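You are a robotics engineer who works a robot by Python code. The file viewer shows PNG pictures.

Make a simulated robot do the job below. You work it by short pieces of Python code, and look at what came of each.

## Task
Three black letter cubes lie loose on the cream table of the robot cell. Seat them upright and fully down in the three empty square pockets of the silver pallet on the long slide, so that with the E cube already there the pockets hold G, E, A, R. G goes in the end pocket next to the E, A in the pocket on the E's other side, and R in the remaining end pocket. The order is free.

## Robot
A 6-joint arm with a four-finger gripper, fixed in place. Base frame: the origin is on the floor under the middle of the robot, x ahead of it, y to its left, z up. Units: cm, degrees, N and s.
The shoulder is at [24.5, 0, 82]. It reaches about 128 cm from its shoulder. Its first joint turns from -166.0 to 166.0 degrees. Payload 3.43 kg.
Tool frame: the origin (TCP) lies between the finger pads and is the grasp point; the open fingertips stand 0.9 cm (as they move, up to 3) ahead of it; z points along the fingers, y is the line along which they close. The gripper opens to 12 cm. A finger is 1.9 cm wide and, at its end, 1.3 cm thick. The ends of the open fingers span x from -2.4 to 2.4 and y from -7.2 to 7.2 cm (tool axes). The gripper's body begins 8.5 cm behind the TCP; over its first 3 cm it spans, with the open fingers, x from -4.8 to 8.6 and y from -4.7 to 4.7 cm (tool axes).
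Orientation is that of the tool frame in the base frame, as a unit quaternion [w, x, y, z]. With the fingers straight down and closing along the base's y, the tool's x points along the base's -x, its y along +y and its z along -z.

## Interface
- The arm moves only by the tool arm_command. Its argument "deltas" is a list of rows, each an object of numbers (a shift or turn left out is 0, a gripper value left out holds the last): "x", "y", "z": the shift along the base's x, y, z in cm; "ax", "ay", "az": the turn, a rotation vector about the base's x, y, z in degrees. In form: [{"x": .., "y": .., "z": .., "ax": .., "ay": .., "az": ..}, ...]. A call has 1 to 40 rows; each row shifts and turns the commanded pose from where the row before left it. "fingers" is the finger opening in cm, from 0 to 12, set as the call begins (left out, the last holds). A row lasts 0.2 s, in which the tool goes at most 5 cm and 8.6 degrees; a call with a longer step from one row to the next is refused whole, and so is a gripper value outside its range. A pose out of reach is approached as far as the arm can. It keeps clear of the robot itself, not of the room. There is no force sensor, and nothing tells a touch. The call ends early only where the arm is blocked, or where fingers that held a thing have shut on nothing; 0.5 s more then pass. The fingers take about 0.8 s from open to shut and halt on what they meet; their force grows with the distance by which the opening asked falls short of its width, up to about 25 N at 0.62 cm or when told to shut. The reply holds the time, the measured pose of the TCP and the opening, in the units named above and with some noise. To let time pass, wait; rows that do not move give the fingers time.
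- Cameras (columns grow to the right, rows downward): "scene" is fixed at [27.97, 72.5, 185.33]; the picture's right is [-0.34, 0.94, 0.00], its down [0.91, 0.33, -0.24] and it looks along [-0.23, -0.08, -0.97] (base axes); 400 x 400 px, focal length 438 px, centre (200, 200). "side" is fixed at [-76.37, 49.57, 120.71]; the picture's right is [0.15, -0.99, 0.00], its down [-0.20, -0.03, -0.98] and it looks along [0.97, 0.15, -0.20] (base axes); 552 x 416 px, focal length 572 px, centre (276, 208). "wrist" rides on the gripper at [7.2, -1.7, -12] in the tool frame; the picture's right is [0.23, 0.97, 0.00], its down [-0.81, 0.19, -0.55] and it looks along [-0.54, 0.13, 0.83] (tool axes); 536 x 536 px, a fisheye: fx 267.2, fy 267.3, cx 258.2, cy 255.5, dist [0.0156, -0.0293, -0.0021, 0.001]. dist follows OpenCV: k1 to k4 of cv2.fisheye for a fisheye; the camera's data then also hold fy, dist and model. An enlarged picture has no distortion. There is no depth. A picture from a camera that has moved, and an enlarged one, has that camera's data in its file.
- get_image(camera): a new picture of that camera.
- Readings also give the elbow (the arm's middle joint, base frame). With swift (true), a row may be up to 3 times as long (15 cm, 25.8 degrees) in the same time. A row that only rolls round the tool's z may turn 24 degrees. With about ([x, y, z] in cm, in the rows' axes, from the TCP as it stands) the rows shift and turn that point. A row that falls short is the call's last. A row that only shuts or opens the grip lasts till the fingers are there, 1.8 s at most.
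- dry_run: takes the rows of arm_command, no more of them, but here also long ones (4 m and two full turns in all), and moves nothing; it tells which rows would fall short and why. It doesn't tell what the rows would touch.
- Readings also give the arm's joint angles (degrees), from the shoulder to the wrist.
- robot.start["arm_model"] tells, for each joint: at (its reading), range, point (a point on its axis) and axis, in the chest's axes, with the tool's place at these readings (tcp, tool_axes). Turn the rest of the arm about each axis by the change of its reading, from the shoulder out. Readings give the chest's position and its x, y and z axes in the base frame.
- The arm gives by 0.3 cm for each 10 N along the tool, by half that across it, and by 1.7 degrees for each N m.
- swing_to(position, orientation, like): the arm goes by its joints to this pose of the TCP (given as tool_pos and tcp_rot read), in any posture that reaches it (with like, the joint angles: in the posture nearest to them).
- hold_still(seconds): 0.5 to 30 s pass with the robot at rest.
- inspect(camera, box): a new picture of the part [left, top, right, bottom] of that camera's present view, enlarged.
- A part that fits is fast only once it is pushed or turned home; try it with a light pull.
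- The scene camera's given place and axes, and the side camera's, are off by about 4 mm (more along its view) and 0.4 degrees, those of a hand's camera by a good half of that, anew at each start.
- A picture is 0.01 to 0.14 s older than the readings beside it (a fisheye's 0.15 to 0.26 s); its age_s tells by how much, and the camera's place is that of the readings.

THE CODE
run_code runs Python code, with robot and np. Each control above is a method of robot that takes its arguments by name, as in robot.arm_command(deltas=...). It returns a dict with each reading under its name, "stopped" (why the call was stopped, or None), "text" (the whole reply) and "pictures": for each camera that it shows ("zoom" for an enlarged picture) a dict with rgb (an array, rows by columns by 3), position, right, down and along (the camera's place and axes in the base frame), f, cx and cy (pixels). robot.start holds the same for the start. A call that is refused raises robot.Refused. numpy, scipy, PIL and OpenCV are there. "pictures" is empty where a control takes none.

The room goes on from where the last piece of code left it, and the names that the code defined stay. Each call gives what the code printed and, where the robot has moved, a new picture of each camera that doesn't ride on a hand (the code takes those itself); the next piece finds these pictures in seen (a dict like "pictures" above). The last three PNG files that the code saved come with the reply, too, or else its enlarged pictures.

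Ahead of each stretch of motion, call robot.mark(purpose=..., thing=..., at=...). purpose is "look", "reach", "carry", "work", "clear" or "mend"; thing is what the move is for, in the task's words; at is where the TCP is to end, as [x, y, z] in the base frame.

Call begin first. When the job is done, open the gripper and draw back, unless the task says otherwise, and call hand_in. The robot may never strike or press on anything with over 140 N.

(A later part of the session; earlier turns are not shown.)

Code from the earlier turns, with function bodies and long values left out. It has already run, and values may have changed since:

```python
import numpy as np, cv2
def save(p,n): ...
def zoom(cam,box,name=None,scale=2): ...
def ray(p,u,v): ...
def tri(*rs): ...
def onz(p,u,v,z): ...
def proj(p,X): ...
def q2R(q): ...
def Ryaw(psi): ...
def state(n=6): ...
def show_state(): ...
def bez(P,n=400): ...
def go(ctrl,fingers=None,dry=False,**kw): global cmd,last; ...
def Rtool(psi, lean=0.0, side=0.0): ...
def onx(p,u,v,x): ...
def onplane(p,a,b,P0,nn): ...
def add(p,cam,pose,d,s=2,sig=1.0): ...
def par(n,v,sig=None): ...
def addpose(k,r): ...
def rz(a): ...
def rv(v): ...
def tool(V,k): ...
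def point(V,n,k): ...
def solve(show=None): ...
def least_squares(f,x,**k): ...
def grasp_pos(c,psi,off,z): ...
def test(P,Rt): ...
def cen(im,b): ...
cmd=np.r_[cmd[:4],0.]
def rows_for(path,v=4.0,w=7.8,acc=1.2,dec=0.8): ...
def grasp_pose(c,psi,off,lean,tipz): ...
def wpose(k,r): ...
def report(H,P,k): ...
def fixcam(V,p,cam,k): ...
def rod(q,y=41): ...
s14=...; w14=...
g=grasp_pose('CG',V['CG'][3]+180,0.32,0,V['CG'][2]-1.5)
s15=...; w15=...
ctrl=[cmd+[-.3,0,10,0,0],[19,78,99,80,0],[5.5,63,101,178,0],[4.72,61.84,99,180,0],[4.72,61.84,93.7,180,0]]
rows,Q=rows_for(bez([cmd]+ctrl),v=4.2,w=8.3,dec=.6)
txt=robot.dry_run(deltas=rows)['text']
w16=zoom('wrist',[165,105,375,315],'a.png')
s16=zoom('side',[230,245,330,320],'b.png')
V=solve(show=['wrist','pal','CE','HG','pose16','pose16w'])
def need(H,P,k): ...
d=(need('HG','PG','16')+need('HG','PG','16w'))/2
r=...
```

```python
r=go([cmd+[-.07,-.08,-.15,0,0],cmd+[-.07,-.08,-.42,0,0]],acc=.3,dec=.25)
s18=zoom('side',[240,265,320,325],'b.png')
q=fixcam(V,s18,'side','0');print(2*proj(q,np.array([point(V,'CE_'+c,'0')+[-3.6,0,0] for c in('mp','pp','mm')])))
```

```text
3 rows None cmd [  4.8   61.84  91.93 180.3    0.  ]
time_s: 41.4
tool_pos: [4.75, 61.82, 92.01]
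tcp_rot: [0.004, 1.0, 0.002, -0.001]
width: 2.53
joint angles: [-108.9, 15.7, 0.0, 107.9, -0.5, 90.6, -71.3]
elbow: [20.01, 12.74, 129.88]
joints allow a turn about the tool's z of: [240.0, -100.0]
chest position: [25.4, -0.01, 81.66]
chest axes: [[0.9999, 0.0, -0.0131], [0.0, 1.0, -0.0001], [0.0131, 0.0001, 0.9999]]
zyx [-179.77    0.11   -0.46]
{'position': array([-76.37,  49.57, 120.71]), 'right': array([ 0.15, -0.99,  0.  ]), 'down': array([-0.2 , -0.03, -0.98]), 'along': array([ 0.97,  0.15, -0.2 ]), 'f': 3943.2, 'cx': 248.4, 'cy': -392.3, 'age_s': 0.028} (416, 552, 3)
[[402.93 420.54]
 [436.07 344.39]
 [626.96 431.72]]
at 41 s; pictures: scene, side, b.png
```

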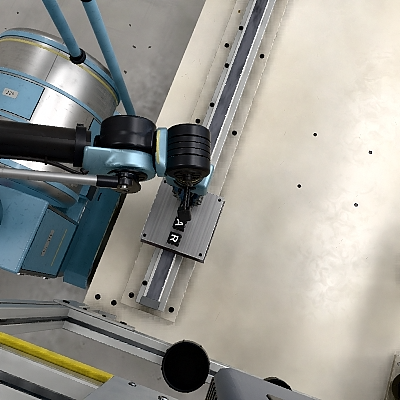

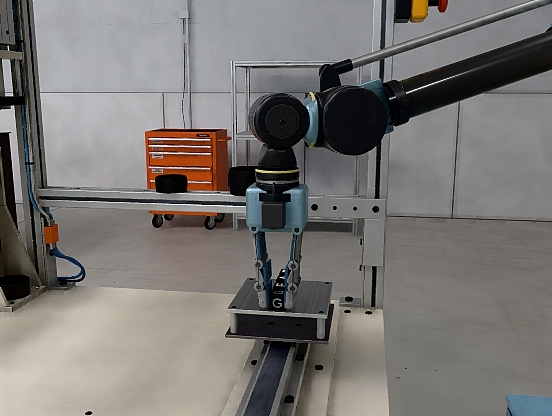

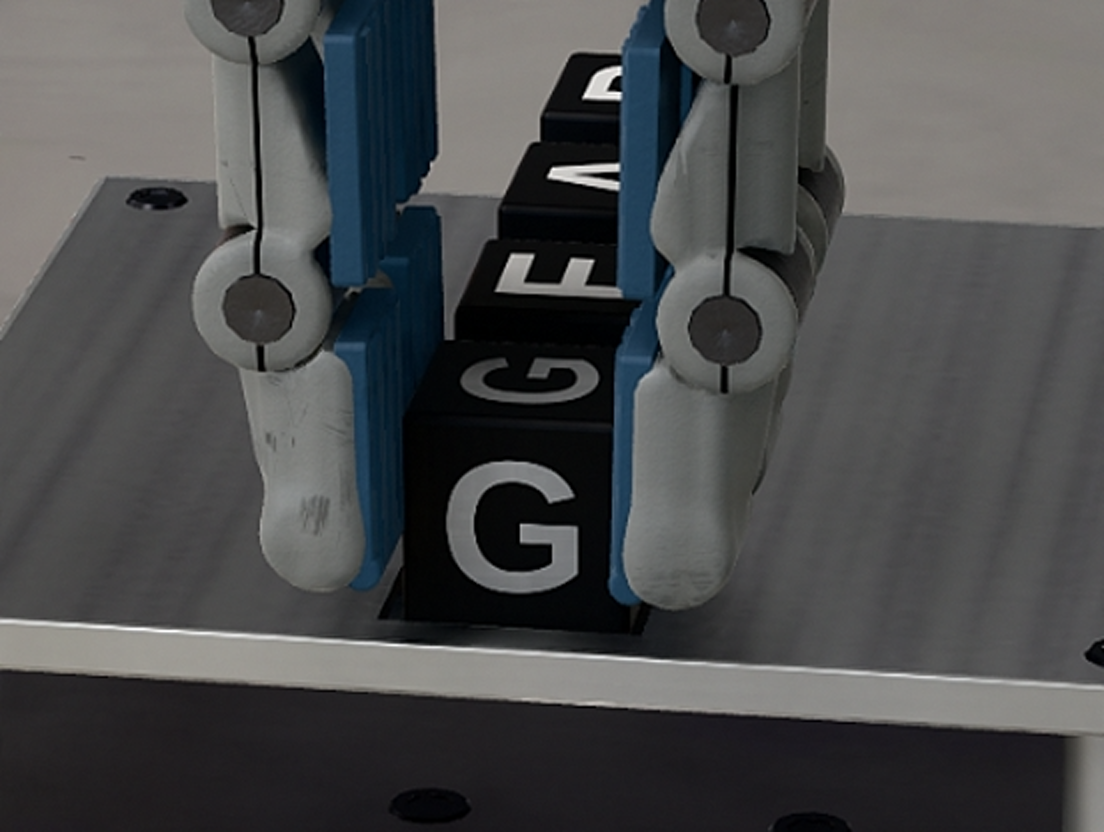

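```python
robot.mark(purpose='clear',thing='G cube',at=[-2,59,107])
r=robot.arm_command(deltas=[{}],fingers=5.5)
r=go([cmd+[-.2,0,7,0,0],cmd+[-.5,0,12,0,0],[-2,59,107,180.3,0]],dec=1.0)
tf=zoom('scene',[146,180,216,250],'a.png')
sf=zoom('side',[240,258,320,318],'b.png')
wf=zoom('wrist',[160,20,300,200],'c.png')
```

```text
8 rows None cmd [ -2.   59.  107.  180.3   0. ]
time_s: 44.3
tool_pos: [-2.09, 58.82, 107.05]
tcp_rot: [0.004, 1.0, 0.002, -0.001]
width: 5.43
joint angles: [-115.6, 13.0, 0.0, 89.0, -0.4, 90.6, -64.6]
elbow: [19.7, 10.12, 130.25]
joints allow a turn about the tool's z of: [230.0, -100.0]
chest position: [25.4, -0.01, 81.66]
chest axes: [[0.9999, 0.0, -0.0131], [0.0, 1.0, -0.0001], [0.0131, 0.0001, 0.9999]]
zyx [-179.77    0.11   -0.46]
{'position': array([ 27.97,  72.5 , 185.33]), 'right': array([-0.34,  0.94,  0.  ]), 'down': array([ 0.91,  0.33, -0.24]), 'along': array([-0.23, -0.08, -0.97]), 'f': 2501.2, 'cx': 308.6, 'cy': 114.3, 'age_s': 0.019} (400, 400, 3)
{'position': array([-76.37,  49.57, 120.71]), 'right': array([ 0.15, -0.99,  0.  ]), 'down': array([-0.2 , -0.03, -0.98]), 'along': array([ 0.97,  0.15, -0.2 ]), 'f': 3943.2, 'cx': 248.4, 'cy': -344.0, 'age_s': 0.048} (416, 552, 3)
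{'position': array([  5.1 ,  60.47, 119.01]), 'right': array([ 0.23, -0.97,  0.01]), 'down': array([-0.81, -0.19,  0.56]), 'along': array([-0.54, -0.13, -0.83]), 'f': 476.9, 'cx': 348.0, 'cy': 636.7, 'age_s': 0.241} (536, 536, 3)
at 44 s; pictures: scene, side, a.png, b.png, c.png
```

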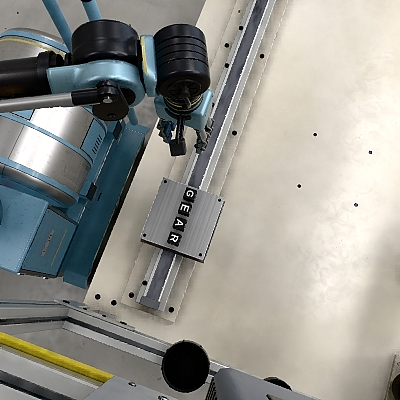

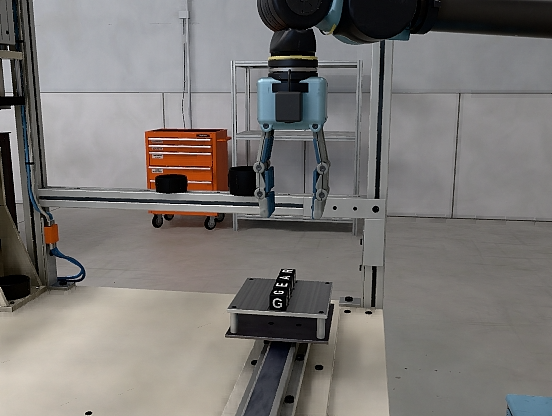

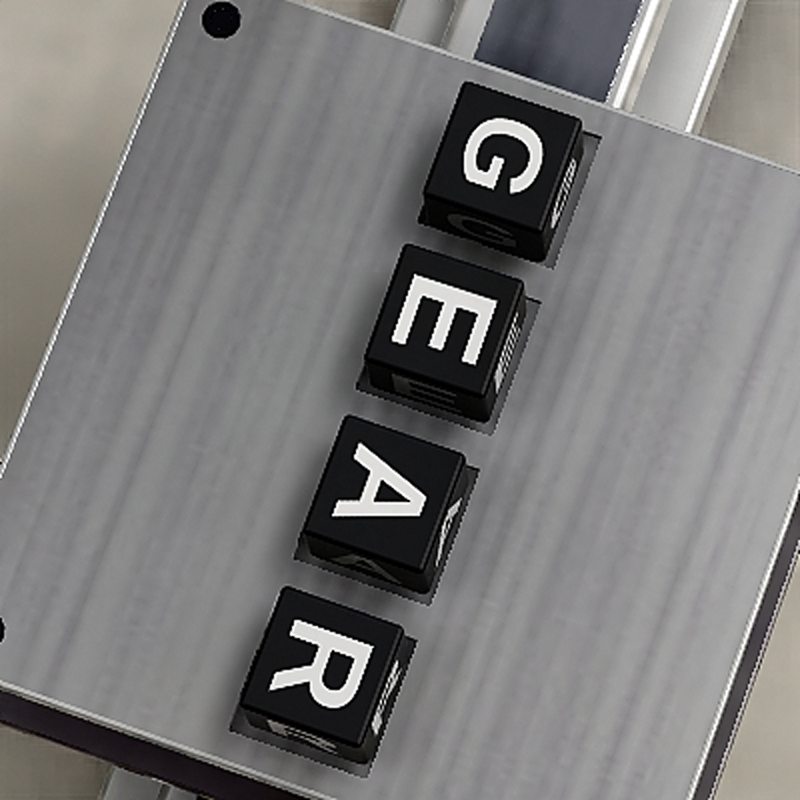

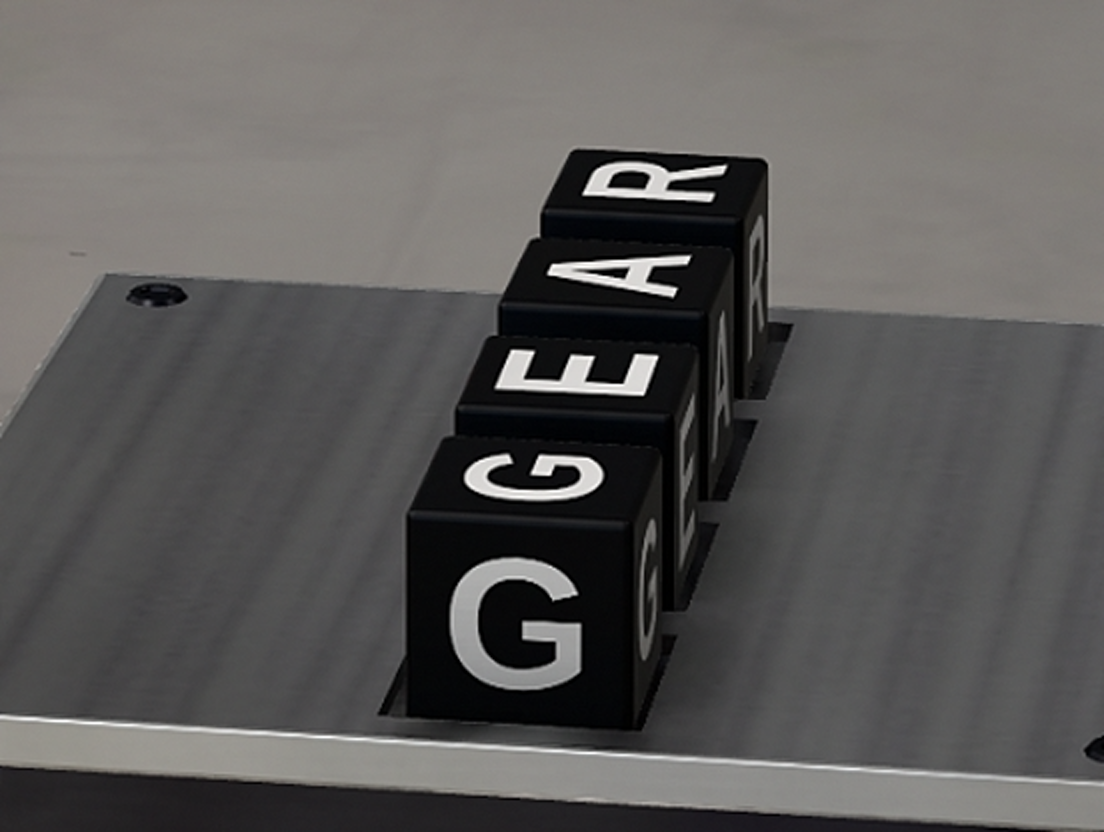

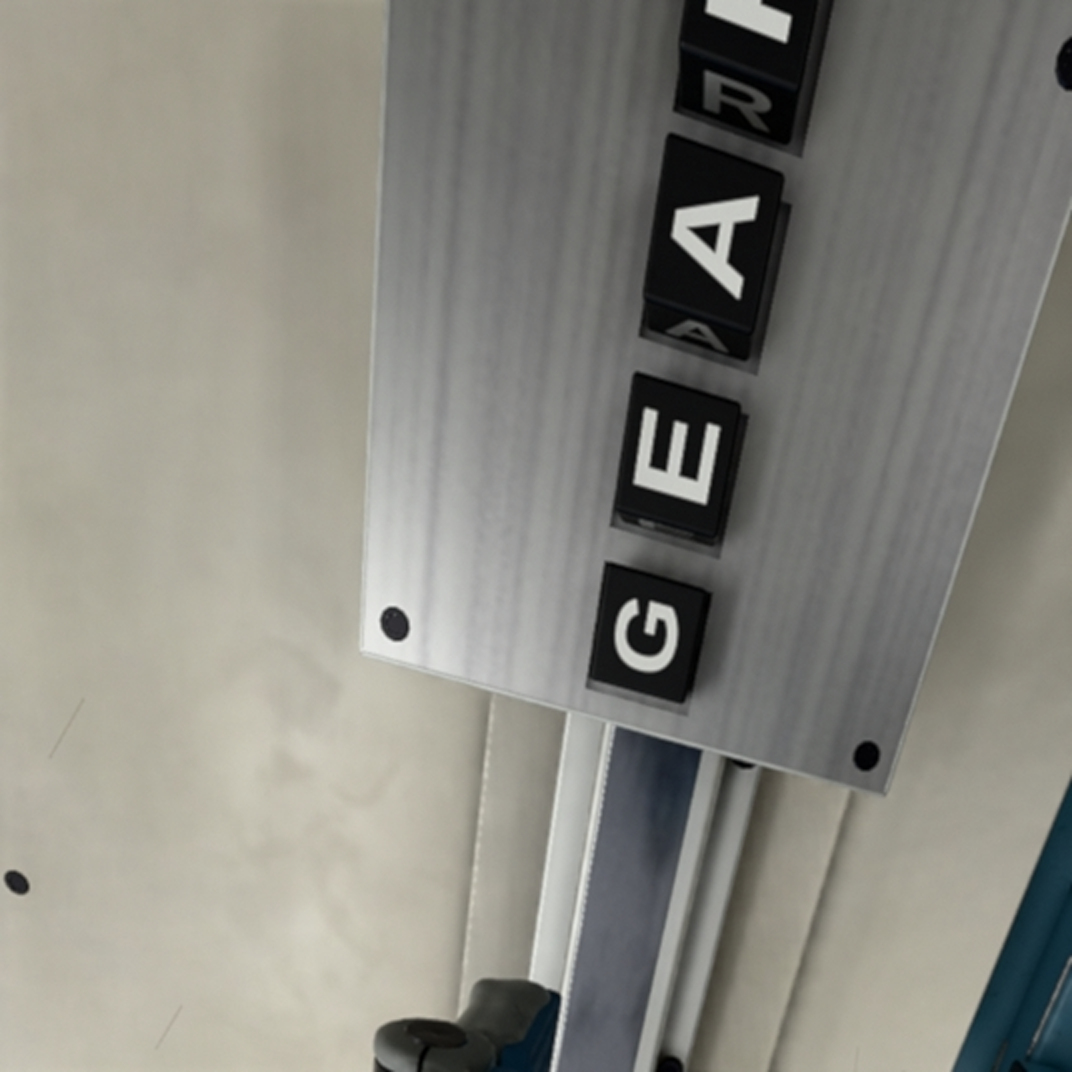

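```python
qa=fixcam(V,tf,'scene','0');qb=fixcam(V,sf,'side','0')
for n_,l in {'G':[((464,80),(629,520)),((583,119),(406,511)),((542,234),(443,435)),((422,194),(662,446))],
'E':[((405,243),(670,414)),((525,281),(454,404)),((484,397),(487,335)),((363,358),(698,344))],
'A':[((346,413),(707,310)),((466,453),(498,302)),((423,571),(531,237)),((302,530),(733,247))],
'R':[((284,585),(742,218)),((404,626),(541,209)),((360,746),(571,148)),((238,704),(768,158))]}.items():
    P=np.array([tri(ray(qa,a[0]/2,a[1]/2),ray(qb,b[0]/2,b[1]/2))[0] for a,b in l])
    pc=np.mean([point(V,f'P{n_}_{c}','0') for c in('mm','mp','pp','pm')],0)
    print(n_,'top z',P[:,2],'off pocket centre',(P.mean(0)-pc))
```

```text
G top z [90.56 90.53 90.53 90.53] off pocket centre [ 0.14 -0.04  2.24]
E top z [90.54 90.54 90.53 90.54] off pocket centre [-0.    0.    2.24]
A top z [90.56 90.54 90.54 90.54] off pocket centre [-0.03  0.06  2.24]
R top z [90.53 90.53 90.53 90.52] off pocket centre [-0.07  0.09  2.23]
at 44 s; pictures: none, as the robot has not moved
```

Request:
hand_in()

```text
Handed in.
```

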